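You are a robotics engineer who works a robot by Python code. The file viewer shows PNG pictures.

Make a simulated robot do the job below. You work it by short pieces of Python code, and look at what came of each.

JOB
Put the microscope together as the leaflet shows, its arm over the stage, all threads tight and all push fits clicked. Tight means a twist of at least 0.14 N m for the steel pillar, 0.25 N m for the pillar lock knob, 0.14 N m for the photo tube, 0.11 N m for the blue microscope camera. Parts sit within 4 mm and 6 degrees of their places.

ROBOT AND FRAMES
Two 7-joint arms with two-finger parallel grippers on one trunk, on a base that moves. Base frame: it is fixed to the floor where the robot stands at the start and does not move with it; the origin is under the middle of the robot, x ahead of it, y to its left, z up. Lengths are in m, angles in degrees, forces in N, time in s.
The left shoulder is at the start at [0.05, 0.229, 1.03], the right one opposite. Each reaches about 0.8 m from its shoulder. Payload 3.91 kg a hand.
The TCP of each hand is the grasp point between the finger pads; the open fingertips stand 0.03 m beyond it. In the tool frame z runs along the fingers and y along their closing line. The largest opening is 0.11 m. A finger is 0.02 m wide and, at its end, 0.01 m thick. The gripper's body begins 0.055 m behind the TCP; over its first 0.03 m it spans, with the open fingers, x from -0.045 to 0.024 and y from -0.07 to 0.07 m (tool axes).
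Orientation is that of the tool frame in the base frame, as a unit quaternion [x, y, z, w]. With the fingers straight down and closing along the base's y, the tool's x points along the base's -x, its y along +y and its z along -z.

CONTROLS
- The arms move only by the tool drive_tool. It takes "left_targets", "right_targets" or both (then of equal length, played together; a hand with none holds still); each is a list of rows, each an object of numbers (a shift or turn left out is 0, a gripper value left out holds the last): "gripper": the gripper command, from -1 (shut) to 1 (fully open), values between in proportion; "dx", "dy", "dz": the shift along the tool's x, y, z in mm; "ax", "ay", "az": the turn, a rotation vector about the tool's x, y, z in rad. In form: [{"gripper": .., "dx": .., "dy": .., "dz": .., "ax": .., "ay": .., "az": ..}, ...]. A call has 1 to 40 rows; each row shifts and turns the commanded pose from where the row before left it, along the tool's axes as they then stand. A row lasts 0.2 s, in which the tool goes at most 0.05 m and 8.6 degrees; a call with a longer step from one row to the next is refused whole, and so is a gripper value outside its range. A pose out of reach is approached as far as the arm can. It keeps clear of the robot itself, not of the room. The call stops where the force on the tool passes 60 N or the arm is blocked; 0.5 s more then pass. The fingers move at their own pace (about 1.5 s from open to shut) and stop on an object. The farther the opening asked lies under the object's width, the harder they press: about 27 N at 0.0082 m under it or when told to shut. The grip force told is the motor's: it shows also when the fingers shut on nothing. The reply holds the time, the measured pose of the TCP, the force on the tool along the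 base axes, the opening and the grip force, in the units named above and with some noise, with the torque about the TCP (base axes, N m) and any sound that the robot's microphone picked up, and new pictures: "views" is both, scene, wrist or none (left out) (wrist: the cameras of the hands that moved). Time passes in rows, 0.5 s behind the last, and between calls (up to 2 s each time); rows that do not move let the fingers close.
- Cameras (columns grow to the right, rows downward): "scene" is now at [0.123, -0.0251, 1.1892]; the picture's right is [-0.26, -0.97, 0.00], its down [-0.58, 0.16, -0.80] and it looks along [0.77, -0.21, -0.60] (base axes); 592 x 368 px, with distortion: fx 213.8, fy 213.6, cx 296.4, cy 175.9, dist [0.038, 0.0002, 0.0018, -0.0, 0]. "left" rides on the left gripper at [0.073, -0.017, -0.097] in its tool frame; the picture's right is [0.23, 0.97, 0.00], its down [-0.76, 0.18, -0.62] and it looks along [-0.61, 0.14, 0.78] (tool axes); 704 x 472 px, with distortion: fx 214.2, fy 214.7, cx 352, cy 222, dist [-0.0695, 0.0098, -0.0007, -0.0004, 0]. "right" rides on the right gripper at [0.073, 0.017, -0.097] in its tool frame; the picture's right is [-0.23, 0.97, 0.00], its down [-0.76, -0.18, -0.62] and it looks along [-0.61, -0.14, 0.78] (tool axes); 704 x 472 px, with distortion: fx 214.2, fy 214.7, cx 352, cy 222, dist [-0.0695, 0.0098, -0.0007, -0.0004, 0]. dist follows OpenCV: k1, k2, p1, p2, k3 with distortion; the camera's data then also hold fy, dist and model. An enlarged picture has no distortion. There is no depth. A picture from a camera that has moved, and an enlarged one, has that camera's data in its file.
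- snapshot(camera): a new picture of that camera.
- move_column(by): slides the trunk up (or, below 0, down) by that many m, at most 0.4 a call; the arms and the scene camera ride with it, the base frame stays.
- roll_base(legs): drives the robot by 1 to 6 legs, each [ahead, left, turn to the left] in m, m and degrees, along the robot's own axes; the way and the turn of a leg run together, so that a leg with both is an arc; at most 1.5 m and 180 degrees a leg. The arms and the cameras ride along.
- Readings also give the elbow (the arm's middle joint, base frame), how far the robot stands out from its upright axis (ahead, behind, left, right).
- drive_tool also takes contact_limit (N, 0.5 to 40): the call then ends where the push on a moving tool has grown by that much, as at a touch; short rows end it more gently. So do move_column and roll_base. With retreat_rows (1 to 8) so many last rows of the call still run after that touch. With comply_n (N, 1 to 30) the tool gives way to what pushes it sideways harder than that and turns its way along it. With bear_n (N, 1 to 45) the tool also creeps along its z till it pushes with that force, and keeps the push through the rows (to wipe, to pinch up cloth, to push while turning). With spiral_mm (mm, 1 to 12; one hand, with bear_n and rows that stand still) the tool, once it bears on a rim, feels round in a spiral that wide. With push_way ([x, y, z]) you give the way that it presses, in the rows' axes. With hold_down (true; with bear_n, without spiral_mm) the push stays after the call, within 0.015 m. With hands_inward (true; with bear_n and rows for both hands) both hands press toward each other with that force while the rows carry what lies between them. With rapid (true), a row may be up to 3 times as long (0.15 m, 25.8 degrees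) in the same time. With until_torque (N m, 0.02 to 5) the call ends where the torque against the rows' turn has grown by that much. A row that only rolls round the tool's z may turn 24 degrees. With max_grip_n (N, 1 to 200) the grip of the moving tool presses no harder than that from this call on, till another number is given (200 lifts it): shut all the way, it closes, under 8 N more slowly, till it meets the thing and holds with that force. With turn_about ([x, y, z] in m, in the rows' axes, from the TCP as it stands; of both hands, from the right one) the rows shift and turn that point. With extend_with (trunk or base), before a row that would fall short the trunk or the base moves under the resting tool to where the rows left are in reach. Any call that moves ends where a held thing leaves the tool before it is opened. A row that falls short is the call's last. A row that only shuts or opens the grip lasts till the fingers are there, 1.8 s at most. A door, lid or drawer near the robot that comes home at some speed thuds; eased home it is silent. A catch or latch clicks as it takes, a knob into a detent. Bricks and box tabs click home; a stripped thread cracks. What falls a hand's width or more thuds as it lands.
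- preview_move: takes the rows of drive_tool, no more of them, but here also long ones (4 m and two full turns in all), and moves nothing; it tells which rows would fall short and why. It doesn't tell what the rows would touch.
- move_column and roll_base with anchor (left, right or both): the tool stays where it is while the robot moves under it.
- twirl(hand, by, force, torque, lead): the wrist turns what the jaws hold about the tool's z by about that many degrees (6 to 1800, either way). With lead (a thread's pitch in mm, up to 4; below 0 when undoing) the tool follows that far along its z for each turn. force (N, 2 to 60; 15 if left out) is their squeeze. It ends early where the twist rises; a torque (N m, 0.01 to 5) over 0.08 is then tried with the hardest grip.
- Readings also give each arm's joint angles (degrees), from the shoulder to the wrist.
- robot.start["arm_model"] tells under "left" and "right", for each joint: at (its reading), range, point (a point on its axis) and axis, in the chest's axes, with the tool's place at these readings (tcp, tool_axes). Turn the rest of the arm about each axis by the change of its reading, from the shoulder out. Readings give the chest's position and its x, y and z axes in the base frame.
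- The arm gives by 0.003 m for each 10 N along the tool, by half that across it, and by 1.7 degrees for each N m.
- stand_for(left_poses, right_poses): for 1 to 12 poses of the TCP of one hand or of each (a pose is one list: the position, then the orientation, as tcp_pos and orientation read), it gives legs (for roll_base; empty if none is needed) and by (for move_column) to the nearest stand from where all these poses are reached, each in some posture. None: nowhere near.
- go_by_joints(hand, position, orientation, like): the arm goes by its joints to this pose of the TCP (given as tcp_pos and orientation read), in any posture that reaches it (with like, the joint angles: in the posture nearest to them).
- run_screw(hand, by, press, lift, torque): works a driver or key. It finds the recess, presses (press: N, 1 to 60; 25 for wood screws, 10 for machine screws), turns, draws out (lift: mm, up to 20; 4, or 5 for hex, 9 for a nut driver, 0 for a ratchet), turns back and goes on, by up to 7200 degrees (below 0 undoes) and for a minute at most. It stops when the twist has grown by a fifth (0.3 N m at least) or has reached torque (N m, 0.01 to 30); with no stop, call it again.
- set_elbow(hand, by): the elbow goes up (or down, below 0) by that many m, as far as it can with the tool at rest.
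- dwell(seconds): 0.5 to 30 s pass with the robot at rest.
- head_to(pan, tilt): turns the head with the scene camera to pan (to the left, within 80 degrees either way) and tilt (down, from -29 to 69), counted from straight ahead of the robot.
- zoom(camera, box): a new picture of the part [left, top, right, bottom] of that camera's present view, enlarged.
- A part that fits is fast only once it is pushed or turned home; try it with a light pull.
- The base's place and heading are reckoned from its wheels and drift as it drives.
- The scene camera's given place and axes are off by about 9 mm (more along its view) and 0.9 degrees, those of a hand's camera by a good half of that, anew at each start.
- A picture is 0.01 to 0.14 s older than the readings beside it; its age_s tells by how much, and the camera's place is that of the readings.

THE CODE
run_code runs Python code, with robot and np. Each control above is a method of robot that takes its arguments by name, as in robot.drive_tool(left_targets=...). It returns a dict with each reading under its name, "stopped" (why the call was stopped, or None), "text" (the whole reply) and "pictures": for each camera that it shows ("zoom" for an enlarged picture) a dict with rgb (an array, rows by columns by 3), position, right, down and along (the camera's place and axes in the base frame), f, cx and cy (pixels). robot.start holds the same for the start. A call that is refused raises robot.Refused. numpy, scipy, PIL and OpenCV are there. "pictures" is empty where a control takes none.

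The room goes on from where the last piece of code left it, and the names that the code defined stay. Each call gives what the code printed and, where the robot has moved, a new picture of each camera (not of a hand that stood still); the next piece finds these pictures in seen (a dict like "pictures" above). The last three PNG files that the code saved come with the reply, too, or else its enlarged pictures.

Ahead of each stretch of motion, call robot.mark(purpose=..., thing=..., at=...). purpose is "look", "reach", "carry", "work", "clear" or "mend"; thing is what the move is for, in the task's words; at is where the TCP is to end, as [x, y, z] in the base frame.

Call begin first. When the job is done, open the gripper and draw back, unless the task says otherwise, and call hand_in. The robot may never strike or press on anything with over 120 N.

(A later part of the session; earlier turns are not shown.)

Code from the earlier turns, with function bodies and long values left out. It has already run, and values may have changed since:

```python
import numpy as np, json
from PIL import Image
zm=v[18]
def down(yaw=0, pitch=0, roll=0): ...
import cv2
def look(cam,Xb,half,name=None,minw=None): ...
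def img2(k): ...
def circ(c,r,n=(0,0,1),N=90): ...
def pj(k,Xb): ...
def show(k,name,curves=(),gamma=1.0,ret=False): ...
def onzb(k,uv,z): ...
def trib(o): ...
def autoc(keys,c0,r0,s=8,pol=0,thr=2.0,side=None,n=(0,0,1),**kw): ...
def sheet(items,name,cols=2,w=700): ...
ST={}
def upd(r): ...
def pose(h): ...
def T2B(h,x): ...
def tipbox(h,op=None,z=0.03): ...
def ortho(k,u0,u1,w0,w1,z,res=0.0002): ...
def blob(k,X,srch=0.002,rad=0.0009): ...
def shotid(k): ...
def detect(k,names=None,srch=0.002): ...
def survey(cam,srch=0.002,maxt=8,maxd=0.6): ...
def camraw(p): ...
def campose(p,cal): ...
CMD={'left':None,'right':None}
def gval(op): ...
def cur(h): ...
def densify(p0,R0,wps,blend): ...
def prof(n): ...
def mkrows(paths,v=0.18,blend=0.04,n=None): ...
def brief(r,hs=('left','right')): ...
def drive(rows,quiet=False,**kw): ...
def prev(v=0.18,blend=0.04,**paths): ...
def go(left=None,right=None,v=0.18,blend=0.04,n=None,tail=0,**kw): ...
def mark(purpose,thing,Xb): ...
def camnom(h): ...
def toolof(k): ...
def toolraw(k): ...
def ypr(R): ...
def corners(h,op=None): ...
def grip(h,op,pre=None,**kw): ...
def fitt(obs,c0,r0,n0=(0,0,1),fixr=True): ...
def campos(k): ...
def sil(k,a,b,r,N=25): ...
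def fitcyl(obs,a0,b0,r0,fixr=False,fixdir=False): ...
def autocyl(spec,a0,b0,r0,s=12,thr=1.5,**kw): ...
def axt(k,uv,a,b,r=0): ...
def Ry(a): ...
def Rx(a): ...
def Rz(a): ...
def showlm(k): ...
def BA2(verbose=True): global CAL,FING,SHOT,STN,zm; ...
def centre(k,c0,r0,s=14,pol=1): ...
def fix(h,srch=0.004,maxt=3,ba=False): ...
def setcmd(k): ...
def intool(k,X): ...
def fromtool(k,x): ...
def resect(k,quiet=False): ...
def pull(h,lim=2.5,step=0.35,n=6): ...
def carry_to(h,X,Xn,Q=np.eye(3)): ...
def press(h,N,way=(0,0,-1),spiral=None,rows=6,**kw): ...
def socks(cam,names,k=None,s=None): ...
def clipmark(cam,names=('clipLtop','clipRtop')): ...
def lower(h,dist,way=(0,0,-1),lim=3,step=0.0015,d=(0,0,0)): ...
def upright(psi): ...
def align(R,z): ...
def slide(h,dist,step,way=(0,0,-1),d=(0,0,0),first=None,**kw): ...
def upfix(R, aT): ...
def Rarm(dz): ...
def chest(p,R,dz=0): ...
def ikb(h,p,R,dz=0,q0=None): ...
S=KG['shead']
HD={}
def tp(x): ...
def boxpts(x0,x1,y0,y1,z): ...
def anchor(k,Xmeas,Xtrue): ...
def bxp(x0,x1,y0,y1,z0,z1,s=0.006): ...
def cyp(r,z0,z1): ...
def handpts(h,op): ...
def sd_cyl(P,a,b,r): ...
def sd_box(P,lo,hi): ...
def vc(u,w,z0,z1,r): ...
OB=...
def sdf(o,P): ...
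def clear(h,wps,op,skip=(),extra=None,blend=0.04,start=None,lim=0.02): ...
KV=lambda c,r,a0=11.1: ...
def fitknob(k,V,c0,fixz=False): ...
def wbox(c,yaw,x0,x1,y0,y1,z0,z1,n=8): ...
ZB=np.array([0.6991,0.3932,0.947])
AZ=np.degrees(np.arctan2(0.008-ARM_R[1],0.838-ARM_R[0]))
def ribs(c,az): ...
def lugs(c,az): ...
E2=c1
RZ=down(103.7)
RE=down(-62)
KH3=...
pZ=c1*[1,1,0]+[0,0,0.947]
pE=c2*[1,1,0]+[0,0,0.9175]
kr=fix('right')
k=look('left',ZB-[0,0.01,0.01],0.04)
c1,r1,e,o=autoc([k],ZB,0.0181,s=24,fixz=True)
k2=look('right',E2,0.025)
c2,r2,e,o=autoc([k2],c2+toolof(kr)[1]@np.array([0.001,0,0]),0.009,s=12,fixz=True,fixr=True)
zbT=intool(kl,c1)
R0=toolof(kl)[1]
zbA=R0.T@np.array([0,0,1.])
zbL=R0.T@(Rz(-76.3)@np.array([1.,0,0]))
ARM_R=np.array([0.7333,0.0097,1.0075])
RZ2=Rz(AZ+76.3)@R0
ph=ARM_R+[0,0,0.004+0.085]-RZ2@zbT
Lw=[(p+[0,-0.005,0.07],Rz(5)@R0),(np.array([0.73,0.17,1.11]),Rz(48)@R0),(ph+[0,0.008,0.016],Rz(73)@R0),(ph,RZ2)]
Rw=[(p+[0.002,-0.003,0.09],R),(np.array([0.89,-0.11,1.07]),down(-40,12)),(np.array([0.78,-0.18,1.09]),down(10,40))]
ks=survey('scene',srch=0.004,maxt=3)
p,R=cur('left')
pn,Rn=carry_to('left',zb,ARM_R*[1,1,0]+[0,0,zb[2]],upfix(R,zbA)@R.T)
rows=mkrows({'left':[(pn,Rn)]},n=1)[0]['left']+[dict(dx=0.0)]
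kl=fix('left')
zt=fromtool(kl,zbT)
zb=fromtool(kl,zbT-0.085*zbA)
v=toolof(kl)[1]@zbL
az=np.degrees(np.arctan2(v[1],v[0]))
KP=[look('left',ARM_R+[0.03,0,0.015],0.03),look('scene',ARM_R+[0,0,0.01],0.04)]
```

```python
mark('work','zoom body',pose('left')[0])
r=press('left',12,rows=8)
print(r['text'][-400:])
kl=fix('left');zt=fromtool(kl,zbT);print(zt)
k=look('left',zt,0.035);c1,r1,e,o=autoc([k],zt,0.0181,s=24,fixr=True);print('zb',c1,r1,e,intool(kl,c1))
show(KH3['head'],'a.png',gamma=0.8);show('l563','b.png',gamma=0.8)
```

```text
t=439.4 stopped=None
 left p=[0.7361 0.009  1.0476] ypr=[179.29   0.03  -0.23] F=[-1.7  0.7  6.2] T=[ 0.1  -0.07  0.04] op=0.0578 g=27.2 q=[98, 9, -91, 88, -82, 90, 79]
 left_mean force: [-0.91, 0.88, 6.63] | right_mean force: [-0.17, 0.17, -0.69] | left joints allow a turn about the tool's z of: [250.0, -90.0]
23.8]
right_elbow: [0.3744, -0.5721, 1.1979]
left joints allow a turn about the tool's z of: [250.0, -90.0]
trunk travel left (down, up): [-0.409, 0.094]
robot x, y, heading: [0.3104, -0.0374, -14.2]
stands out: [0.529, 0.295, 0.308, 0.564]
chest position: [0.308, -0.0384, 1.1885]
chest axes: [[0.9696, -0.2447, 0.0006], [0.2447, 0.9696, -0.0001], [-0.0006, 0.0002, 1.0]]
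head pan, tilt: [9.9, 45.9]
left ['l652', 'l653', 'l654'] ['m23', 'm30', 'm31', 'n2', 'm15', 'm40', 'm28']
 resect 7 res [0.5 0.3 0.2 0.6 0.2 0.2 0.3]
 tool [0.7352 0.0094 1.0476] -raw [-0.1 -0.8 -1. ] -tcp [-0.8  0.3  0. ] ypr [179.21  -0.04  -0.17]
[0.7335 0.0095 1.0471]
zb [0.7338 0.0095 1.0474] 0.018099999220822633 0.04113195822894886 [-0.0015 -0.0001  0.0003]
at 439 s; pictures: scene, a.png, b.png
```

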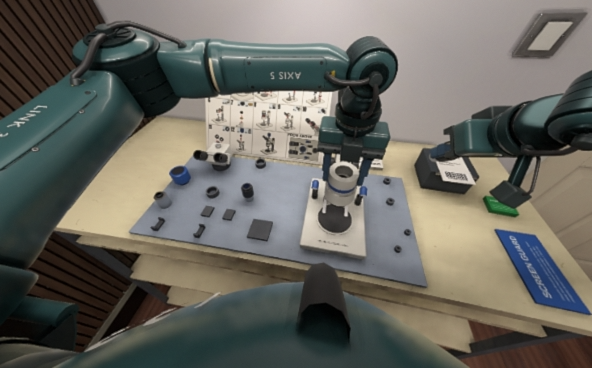

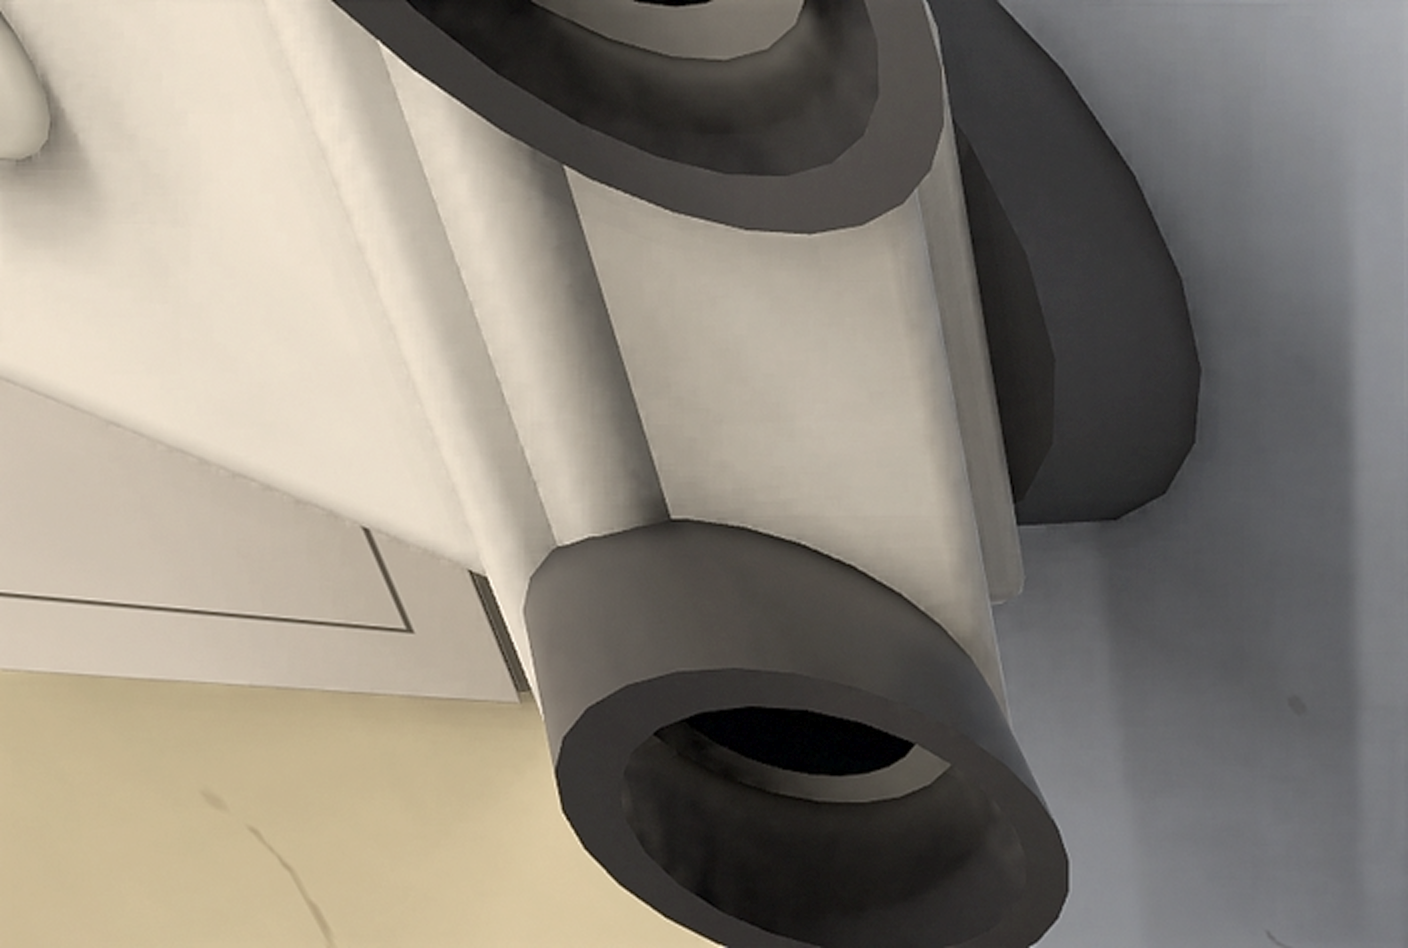

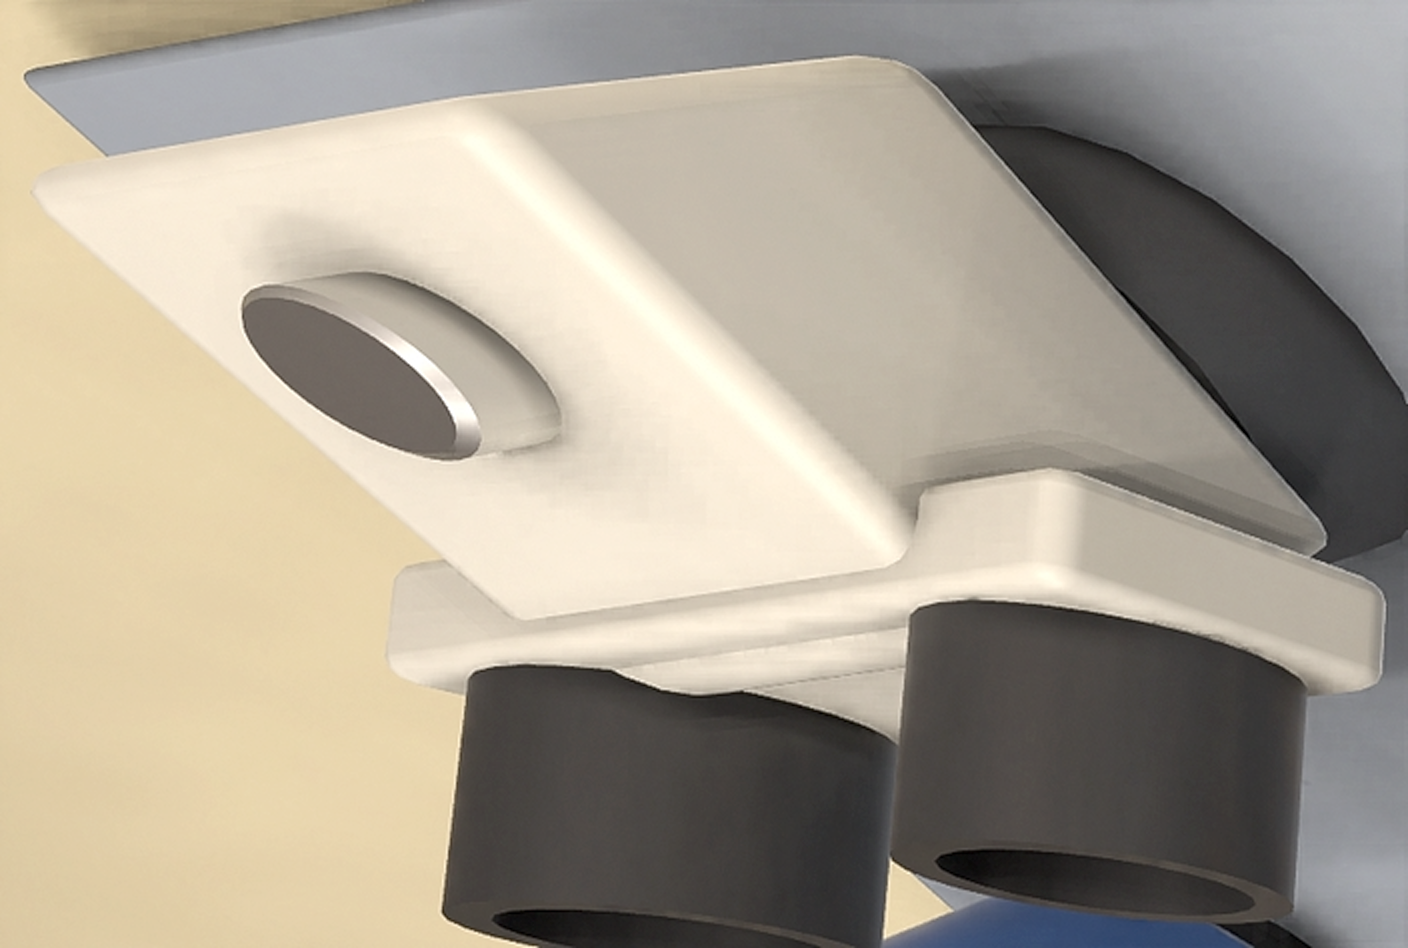

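```python
c3,r3,e,o=autoc(['l566','r403','l543'],ZB-[0,0,0.04],0.029,s=10,side={'*':'near'},fixr=True);print('shoulder',c3-ZB,r3,e)
kr=fix('right')
k1=look('right',ARM_R+[0,-0.02,0],0.02);k2=look('scene',ARM_R+[-0.025,0,0],0.015)
show(k1,'a.png',[circ(ARM_R,0.029)[::4]],gamma=0.6)
im=show(k2,None,ret=True,gamma=0.8);q=pj(k2,ARM_R+[-0.029,0,0]).astype(int);Image.fromarray(cv2.resize(im[max(0,q[1]-200):q[1]+120,max(0,q[0]-300):q[0]+300],None,fx=2.3,fy=2.3,interpolation=cv2.INTER_CUBIC)).save('b.png')
show('r403','c.png',[circ(c3,r3)],gamma=0.7)
```

```text
shoulder [-0.0003  0.0007 -0.0405] 0.028999968400244568 0.13925418695314126
right ['r656', 'r657'] ['m1', 'm15', 'n3', 'm40']
 resect 4 res [0.1 0.5 0.3 0.2]
 tool [ 0.7803 -0.1811  1.09  ] -raw [1.6 0.3 0.5] -tcp [-0.2 -0.4  0.6] ypr [10.12 39.86 -0.12]
at 439 s; pictures: a.png, b.png, c.png
```

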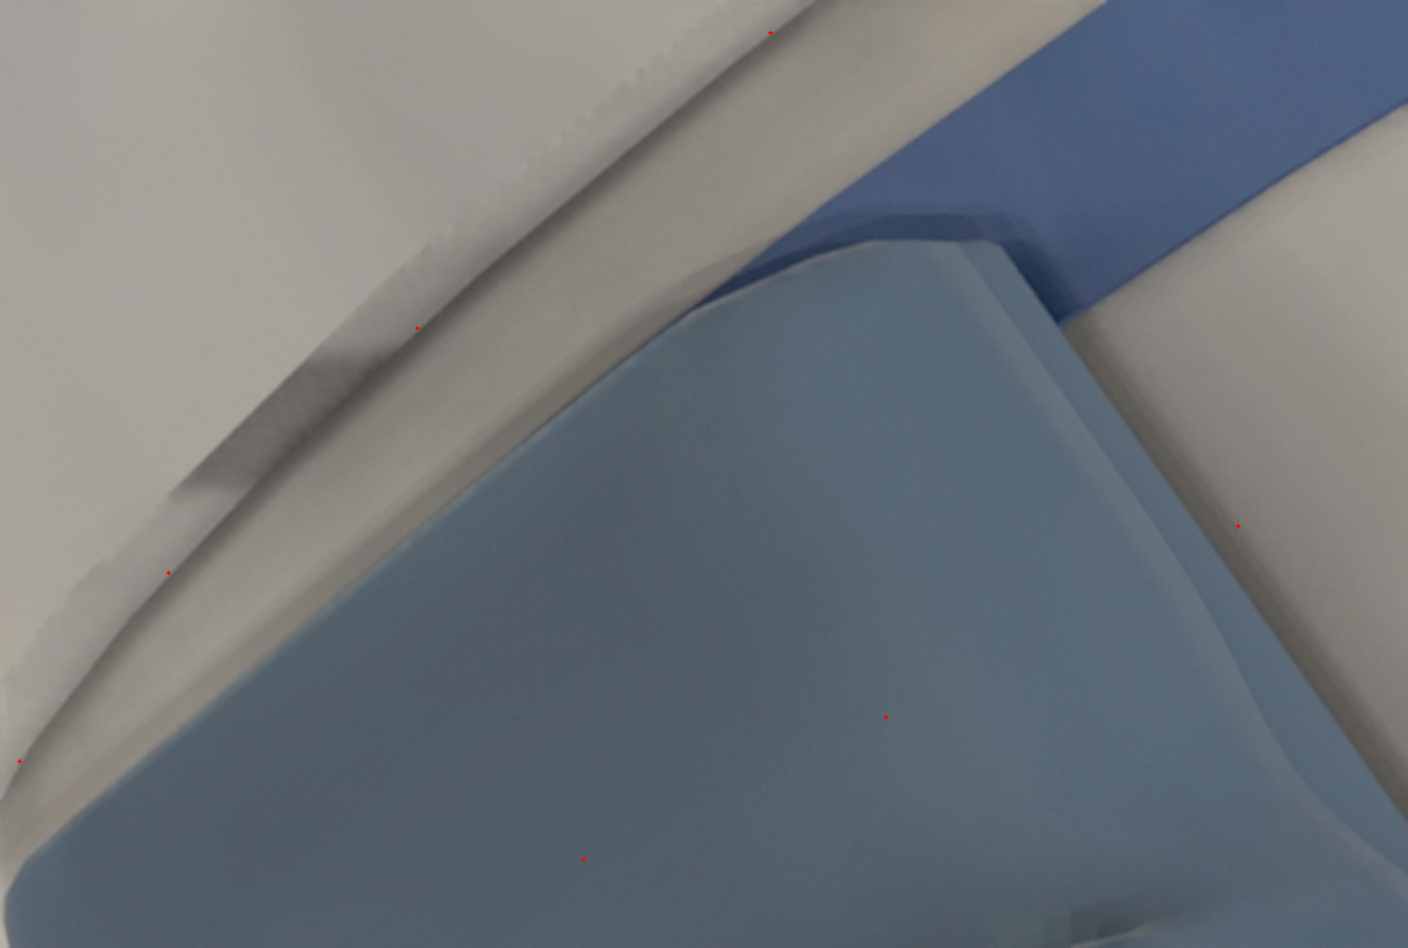

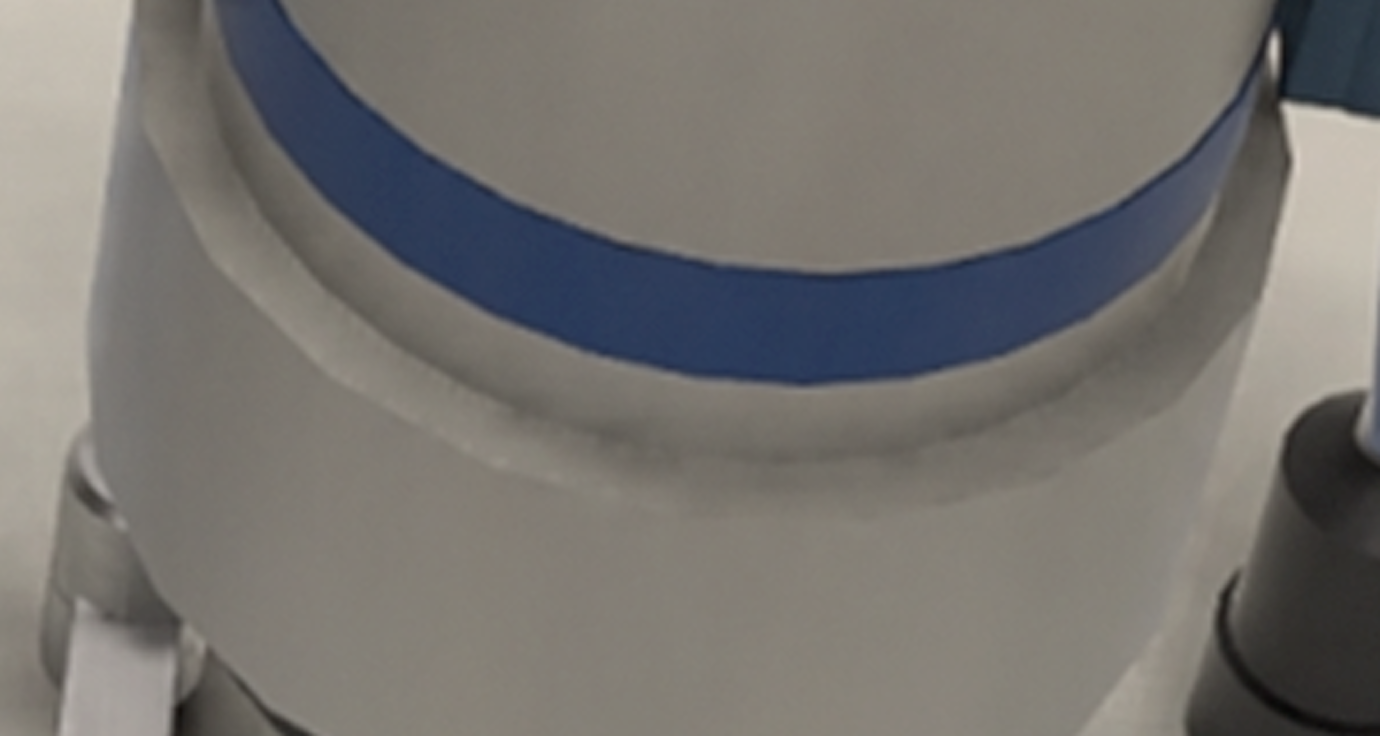

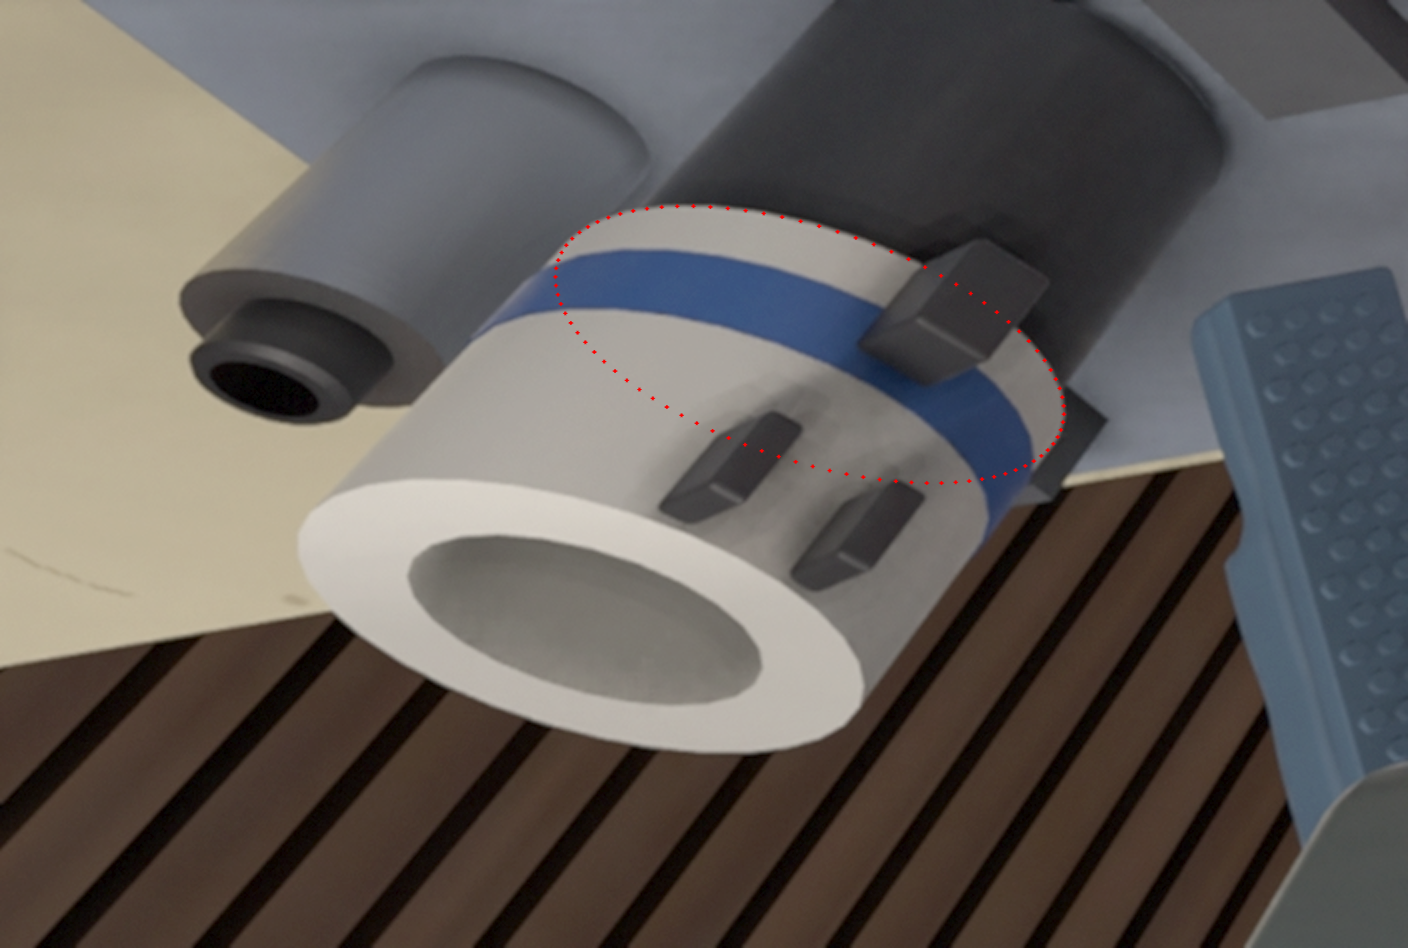

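```python
ZT=np.array([0.7336,0.0096,1.0474])
OB['zoomM']=vc(ZT[0],ZT[1],0.962,ZT[2],0.029)
HA=np.array([0.895,0.385,zm])
c3,r3,e,o=autoc(['l334',S,'r339','l629'],HA,0.03,s=24,side={'*':'near'},fixz=True);print('holder foot',c3,r3,e)
n45=np.array([-1,0,1])/np.sqrt(2)
TB={}
for nm,ks_ in (('tubeR',['l334','r339',S,'l542','l563']),('tubeL',['l334','r339',S,'l632','l563'])):
    c,r_,e,o=autoc(ks_[:4],HD[nm],0.012,s=14,n=n45);print(nm,c,r_,e);TB[nm]=(c,r_,o)
cs,rs,e,o=autoc(['l334','r339',S,'r400','l563'],HD['stub'],0.009,s=10);print('stub',cs,rs,e)
def headw(c,az):
    return [wbox(c,az,-0.029,0.029,-0.0285,0.0285,0,0.042,12)]
HC=np.array([c3[0],c3[1],0.886])
sheet([show(k,None,headw(HC,0)+[circ(c3,r3),circ(TB['tubeR'][0],0.012,n45),circ(TB['tubeL'][0],0.012,n45),circ(cs,rs)],ret=True,gamma=0.8) for k in ['l334','r339',S,'l563']],'a.png',w=900)
```

```text
holder foot [0.889  0.3857 0.8621] 0.028188852050741137 0.2825967960074323
tubeR [0.8406 0.3547 0.9419] 0.011668173838278232 0.23636288010717368
tubeL [0.8408 0.4167 0.9419] 0.011716705404356717 0.2725362303703208
stub [0.903  0.3855 0.9358] 0.008875590884300589 0.27017275047480227
at 439 s; pictures: a.png
```

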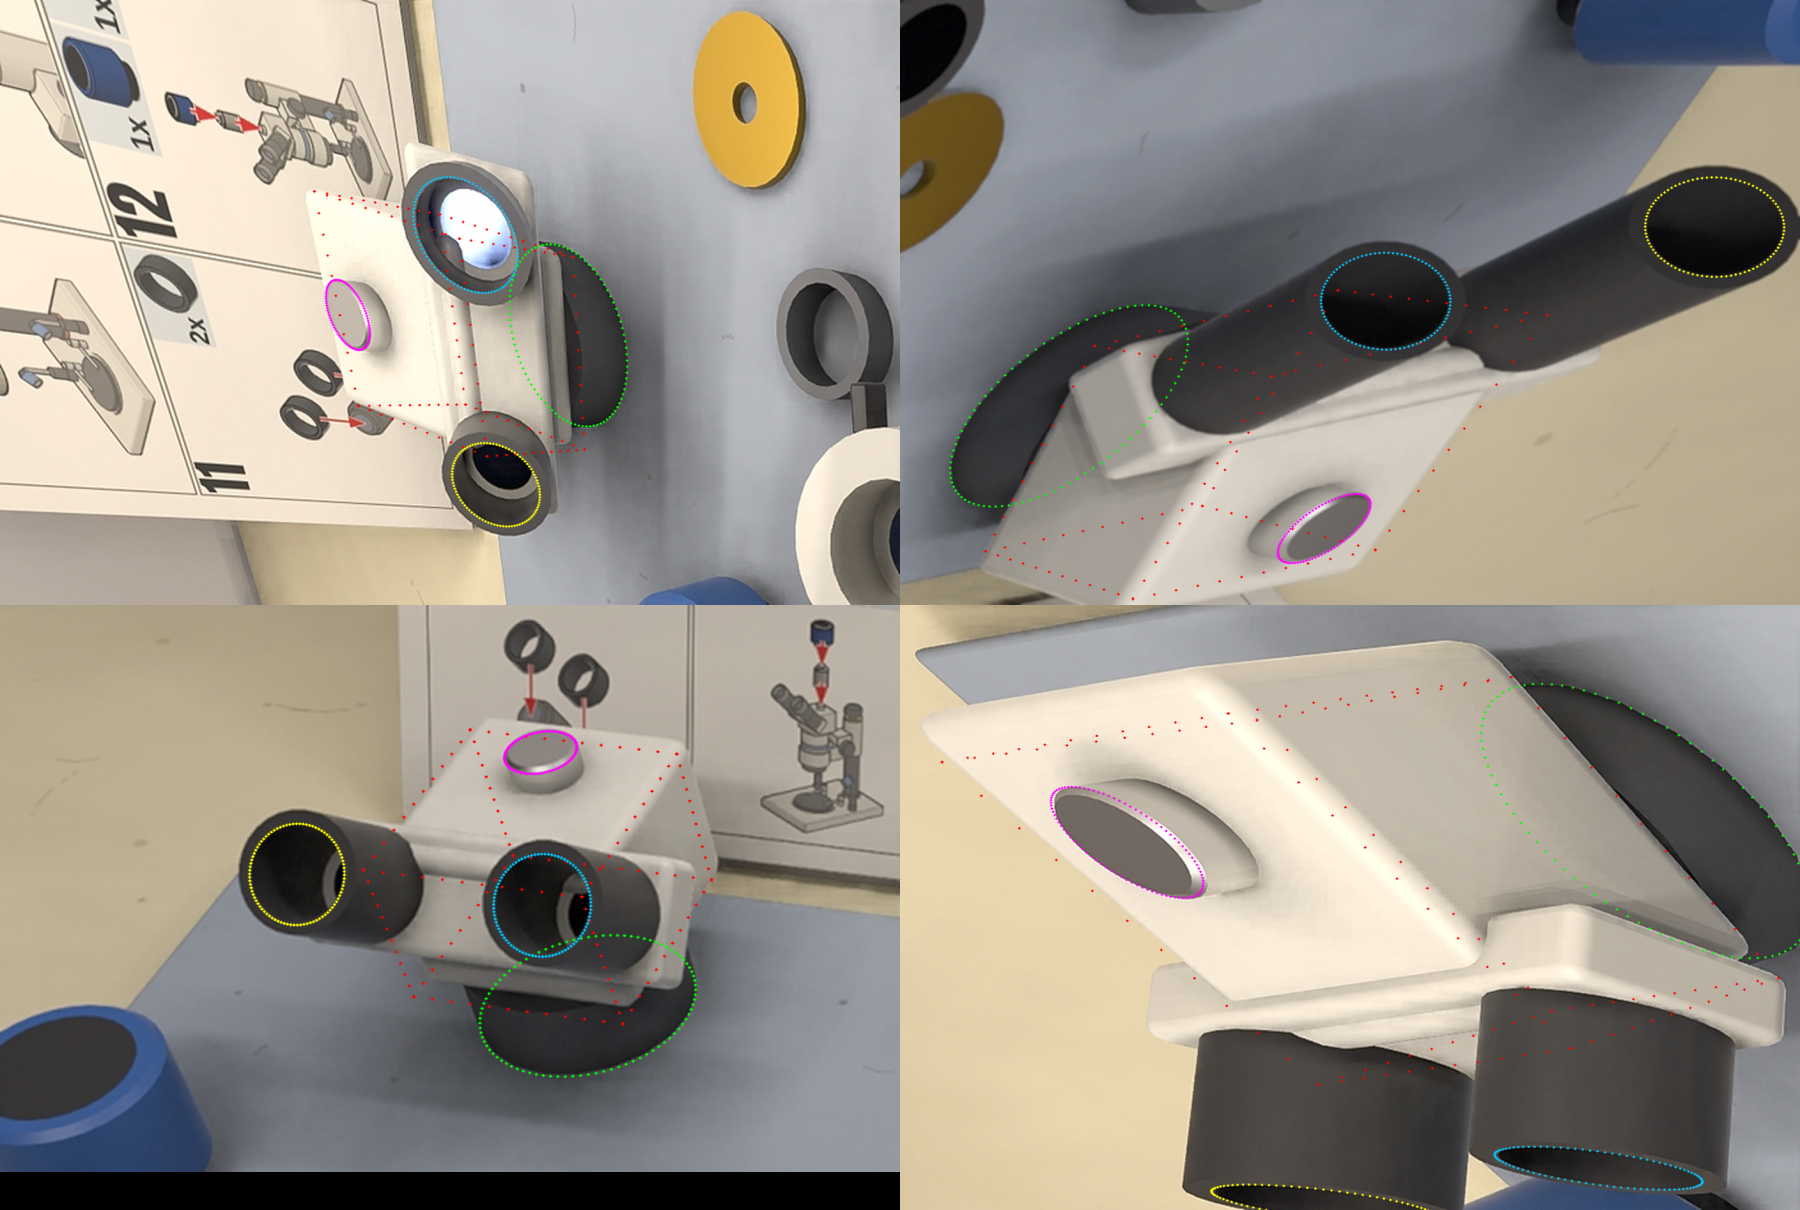

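```python
HC=np.array([0.889,0.3857,0.885]);RH=down(179.8);pH=np.array([0.8965,0.3857,0.921])
CMD['left']=None
mark('clear','zoom body',ZT+[0,0,0.045])
r=grip('left',0.076)
CMD['left']=None;p,R=cur('left')
Lw=[(p+[0,0.003,0.055],R),(np.array([0.80,0.17,1.09]),RH),(pH+[0,0,0.075],RH),(pH+[0,0,0.02],RH)]
prev(left=Lw);clear('left',Lw+[(pH,RH)],0.076)
```

```text
t=440.4 stopped=None
 left p=[0.7363 0.009  1.0479] ypr=[179.29   0.03  -0.23] F=[ 0.3  0.8 -0.4] T=[-0.04  0.05  0.  ] op=0.0758 g=0.2 q=[98, 9, -91, 89, -82, 90, 79]
 left_mean force: [-0.18, 0.29, -0.62] | right_mean force: [0.21, 0.09, -0.54] | left joints allow a turn about the tool's z of: [250.0, -90.0]
18 every row is in reach
 clear: finger-hplate 5.8@0.97, finger-zoomM 8.2@0.04, finger-head 9.3@0.97, finger-tubeR 11.1@1.00, finger-tubeL 11.7@1.00, finger-aring 12.9@0.00
at 440 s; pictures: scene, left
```

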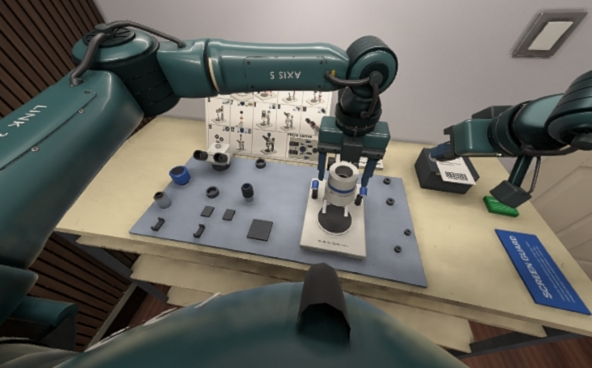

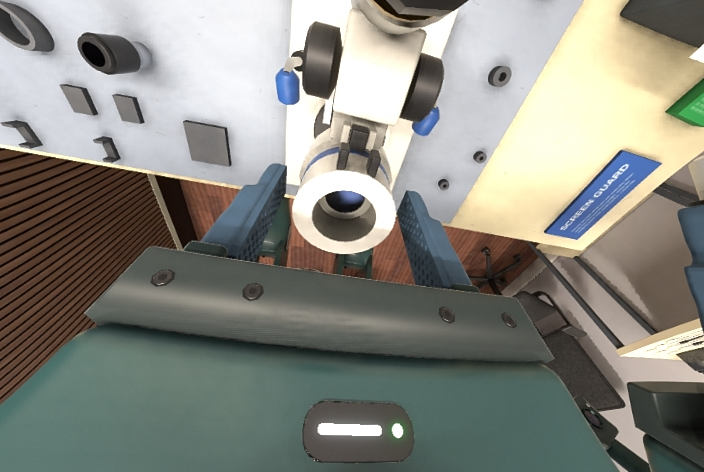

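```python
kz=look('left',ZT+[0.01,0,0],0.035)
mark('reach','head',pH)
r=go(left=Lw,v=0.2)
kl=fix('left')
k=look('left',np.array([0.903,0.3855,0.92]),0.04)
c,r_,e,o=autoc([k],cs,0.0085,s=30,fixz=True,side={'*':'far'});print(c,r_,e,intool(kl,c))
show(k,'a.png',[circ(cs,0.0085),wbox(HC,-0.2,-0.023,0.035,-0.028,0.028,0,0.0435,12)],gamma=0.9)
```

```text
t=444.1 stopped=None
 left p=[0.8951 0.3871 0.9323] ypr=[179.76  -0.1   -0.13] F=[ 2.1 -0.6 -0.4] T=[-0.03 -0.02 -0.06] op=0.0758 g=0.1 q=[84, 40, -93, 57, -90, 82, 17]
 left joints allow a turn about the tool's z of: [180.0, -150.0]
  err left [-1.4  1.4 -8.7] [ 0.13 -0.1  -0.04] rows 16
left ['l661', 'l662', 'l663'] ['m0', 'm3', 'n0', 'm41']
 drop m3
 resect 3 res [0.2 0.5 0.3]
 tool [0.8932 0.3868 0.9324] -raw [-0.   0.1  0.4] -tcp [-1.9 -0.4  0.1] ypr [179.76  -0.1    0.08]
[0.901  0.3853 0.9358] 0.00805983499613044 0.016708096748176762 [ 0.0078  0.0015 -0.0033]
at 444 s; pictures: scene, left, a.png
```

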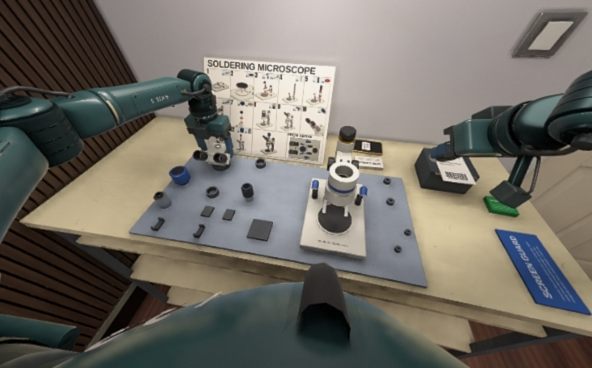

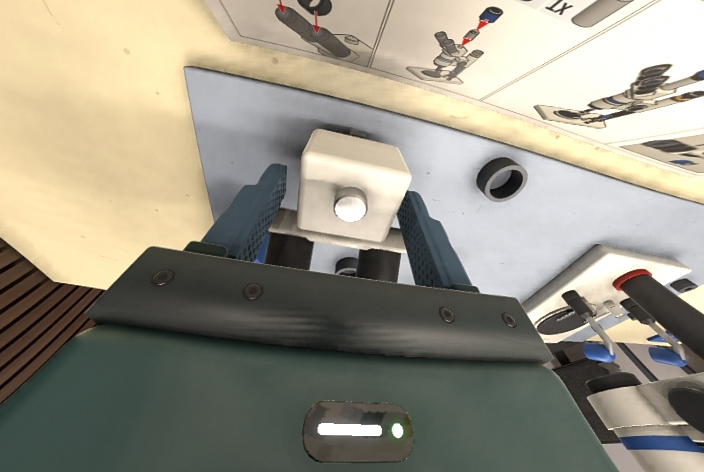

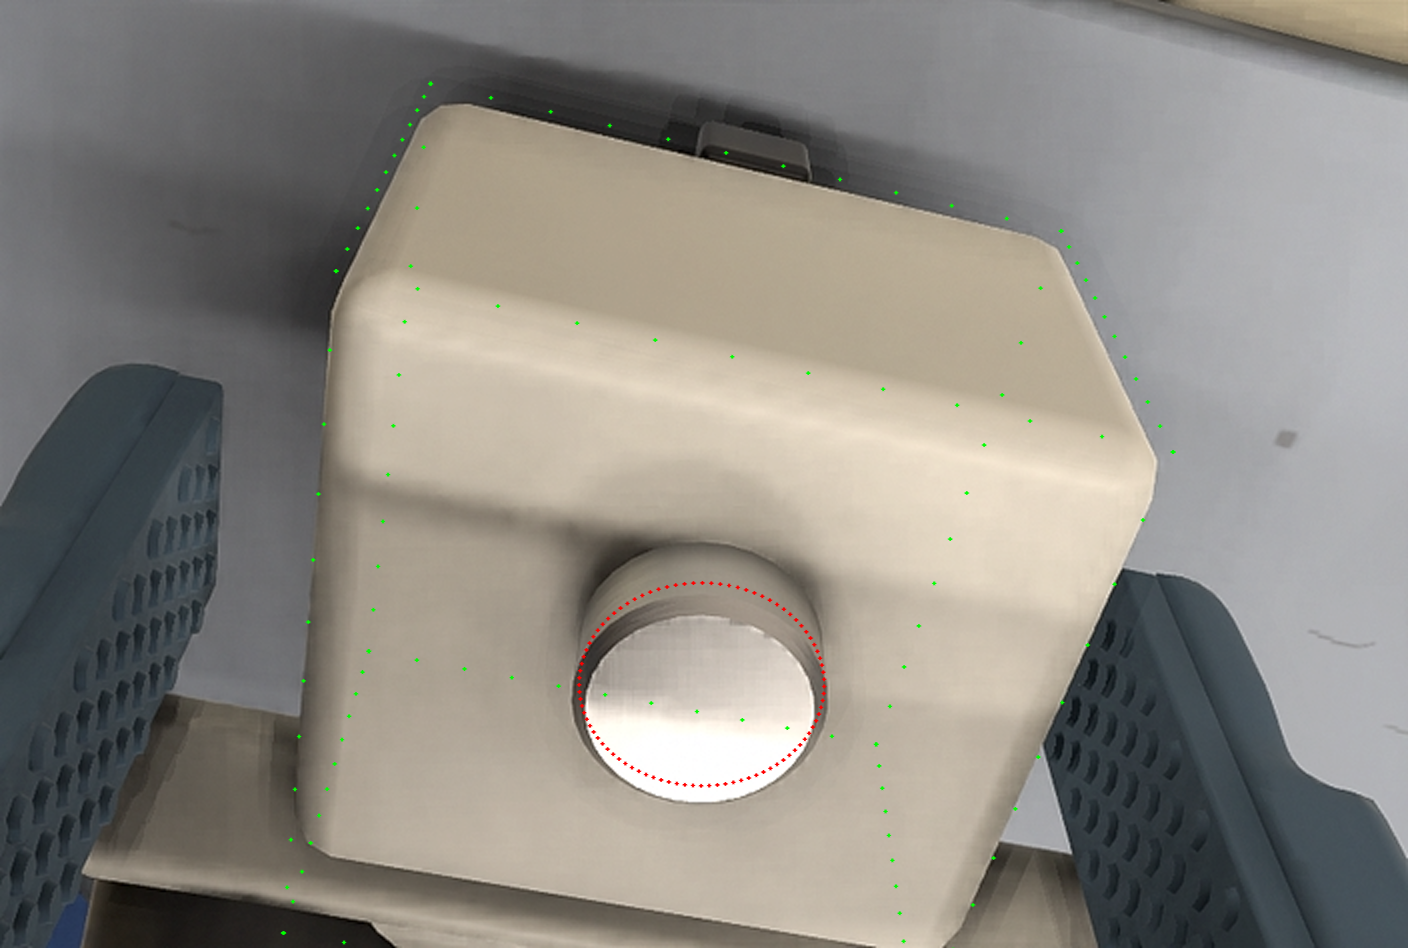

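```python
ks=survey('scene',srch=0.004,maxt=3);resect(ks[0])
k2=look('scene',np.array([0.87,0.385,0.92]),0.06)
show(k2,'a.png',[circ(TB['tubeR'][0],0.0117,n45)[::2],circ(TB['tubeL'][0],0.0117,n45)[::2],circ(c3,r3)[::2]],gamma=0.8)
k3=look('left',np.array([0.882,0.355,0.92]),0.02,'b.png');k4=look('left',np.array([0.882,0.42,0.92]),0.02,'c.png')
print(ST['left_contact_force'],ST['left_mean force'])
```

```text
scene ['s665', 's666'] ['m23', 'm24', 'm30', 'm31', 'n2', 'm28', 'm32']
 resect 7 res [0.2 0.1 0.2 0.2 0.1 0.3 0.2]
[1.9, -1.1, -0.4] [-0.18, 0.29, -0.62]
at 444 s; pictures: a.png, b.png, c.png
```

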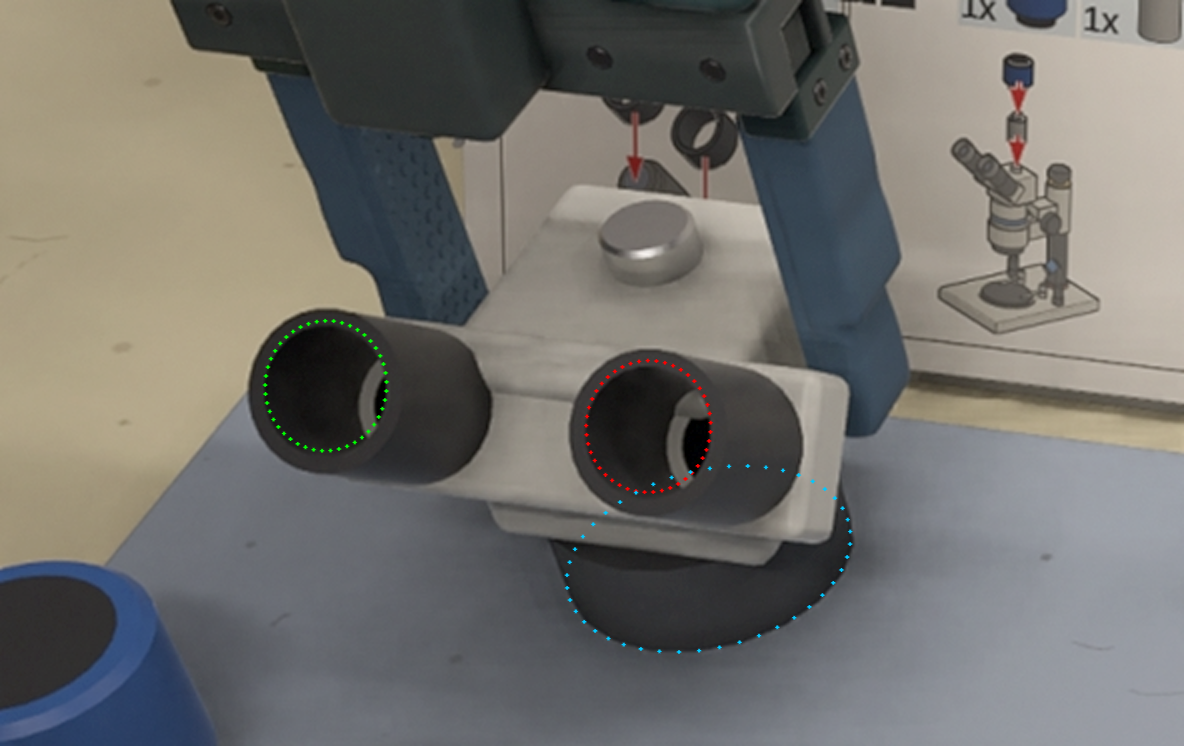

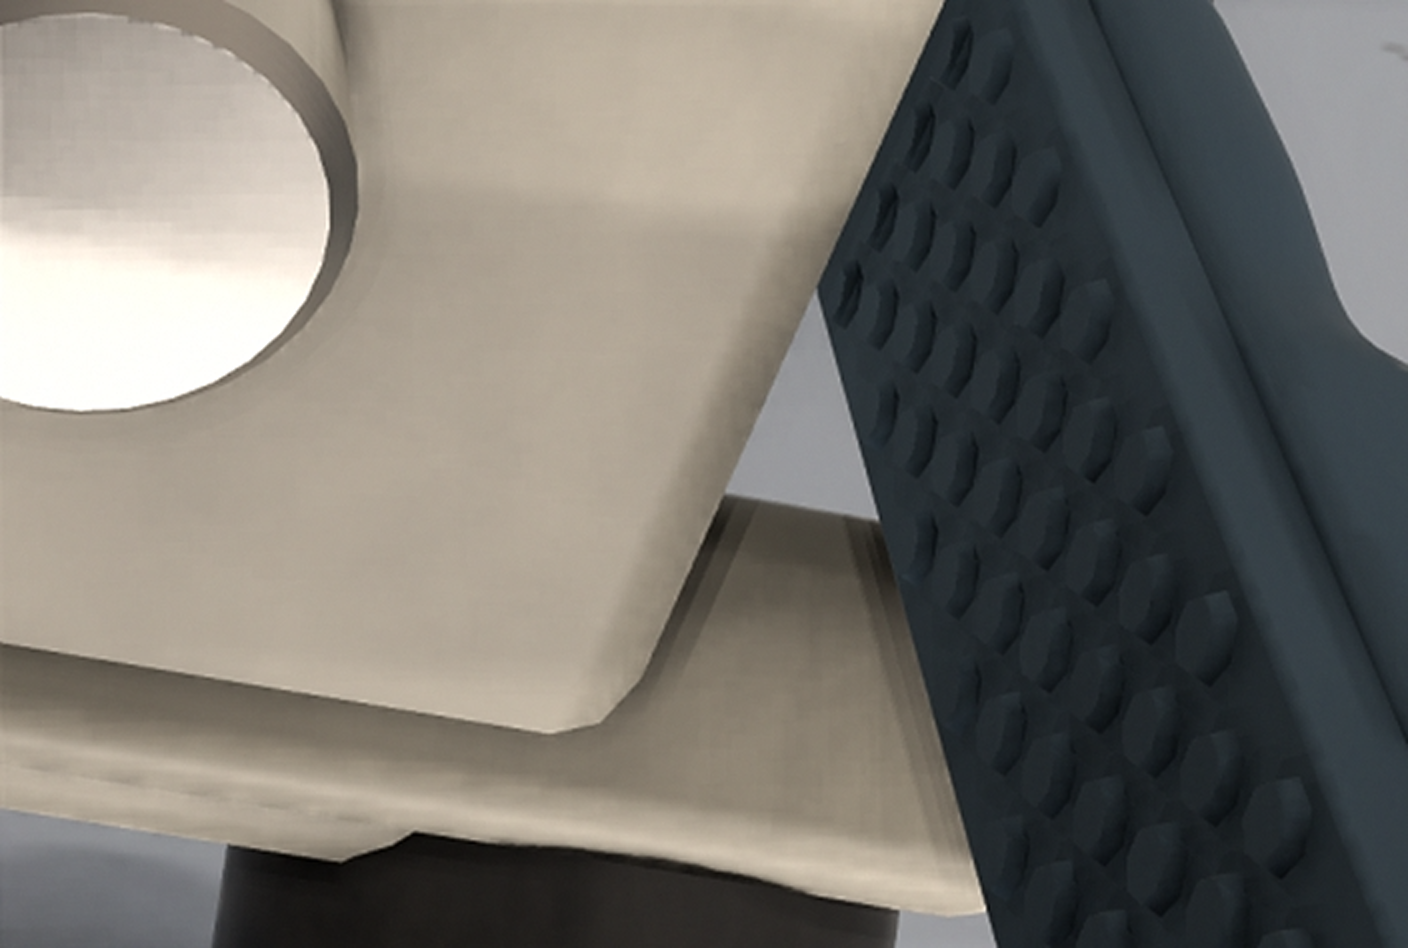

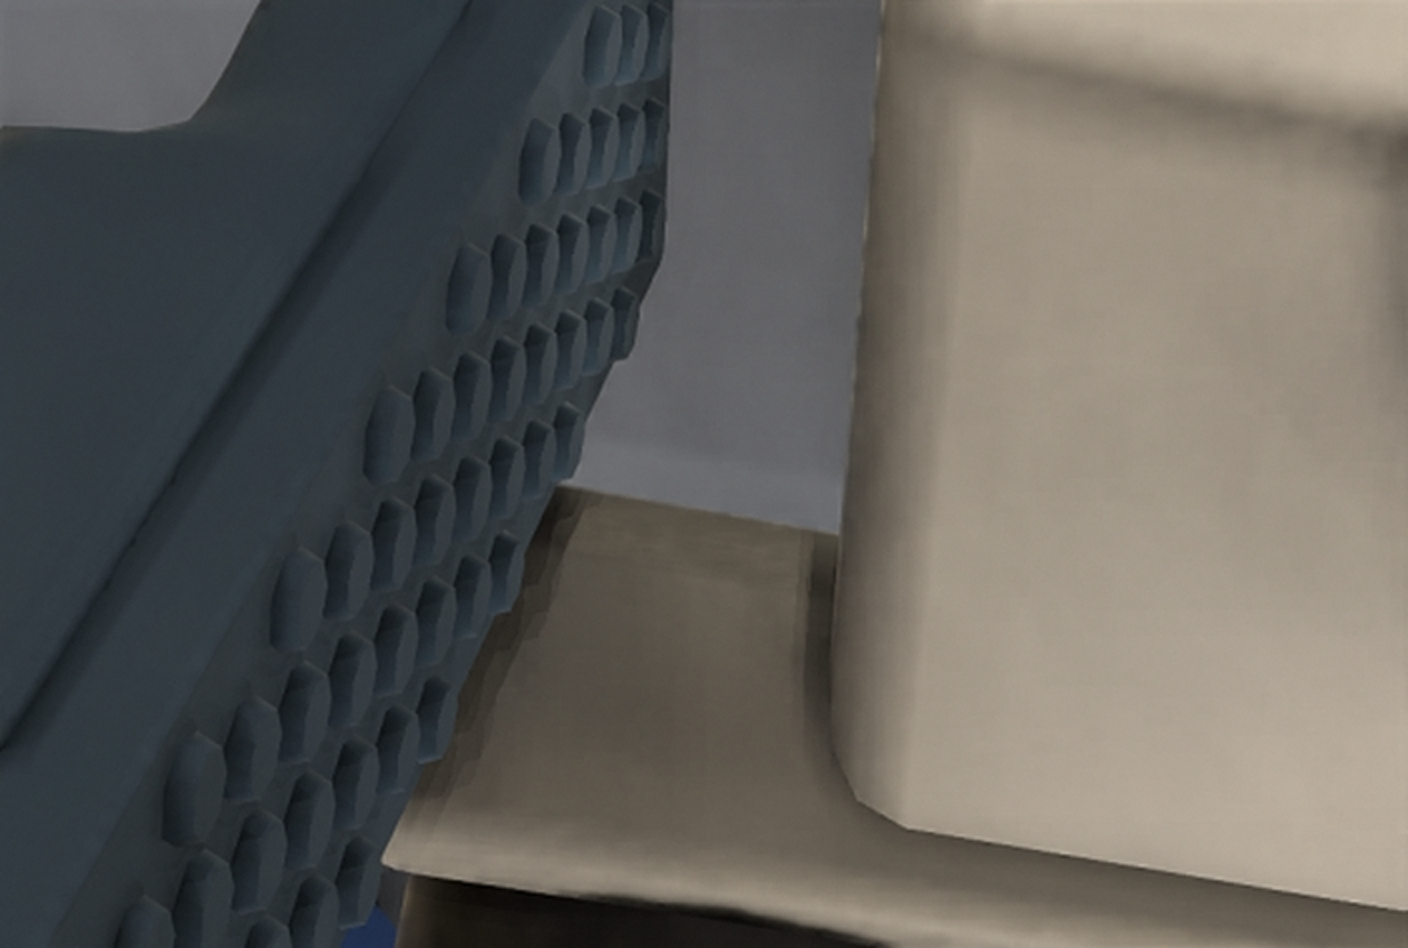

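```python
p,R=cur('left');pH=np.array([0.8992,0.3857,0.922])
r=go(left=[(np.array([0.8985,0.386,p[2]-0.001]),RH),(pH,RH)],n=4,tail=1)
kl=fix('left')
k=look('left',np.array([0.903,0.3855,0.92]),0.04)
c,r_,e,o=autoc([k],cs,0.008,s=30,fixz=True,side={'*':'far'});print(c,r_,e,intool(kl,c))
k2=look('scene',np.array([0.87,0.385,0.92]),0.06)
sheet([show(k,None,[circ(cs,0.008),wbox(HC,-0.2,-0.023,0.035,-0.028,0.028,0,0.0435,12)],gamma=0.9,ret=True),show(k2,None,[circ(TB['tubeR'][0],0.0117,n45)[::2],circ(TB['tubeL'][0],0.0117,n45)[::2],circ(c3,r3)[::2]],gamma=0.8,ret=True)],'a.png',w=1000)
```

```text
t=445.2 stopped=None
 left p=[0.9017 0.3859 0.9236] ypr=[179.63  -0.11  -0.02] F=[-0.5 -0.   0.8] T=[-0.02 -0.01 -0.02] op=0.0758 g=0.1 q=[83, 37, -92, 53, -90, 82, 15]
 left joints allow a turn about the tool's z of: [180.0, -150.0]
  err left [2.5 0.2 1.6] [ 0.01 -0.11 -0.17] rows 5
left ['l670', 'l671', 'l672'] ['m0', 'm3', 'n0', 'm41']
 resect 4 res [0.5 0.5 0.5 0.5]
 tool [0.9013 0.3854 0.9236] -raw [-1.3  0.7 -0.5] -tcp [-0.4 -0.6 -0. ] ypr [179.76  -0.04   0.11]
[0.9015 0.3853 0.9358] 0.008038329584714883 0.01879929143819613 [ 0.0002  0.0001 -0.0122]
at 445 s; pictures: scene, left, a.png
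```

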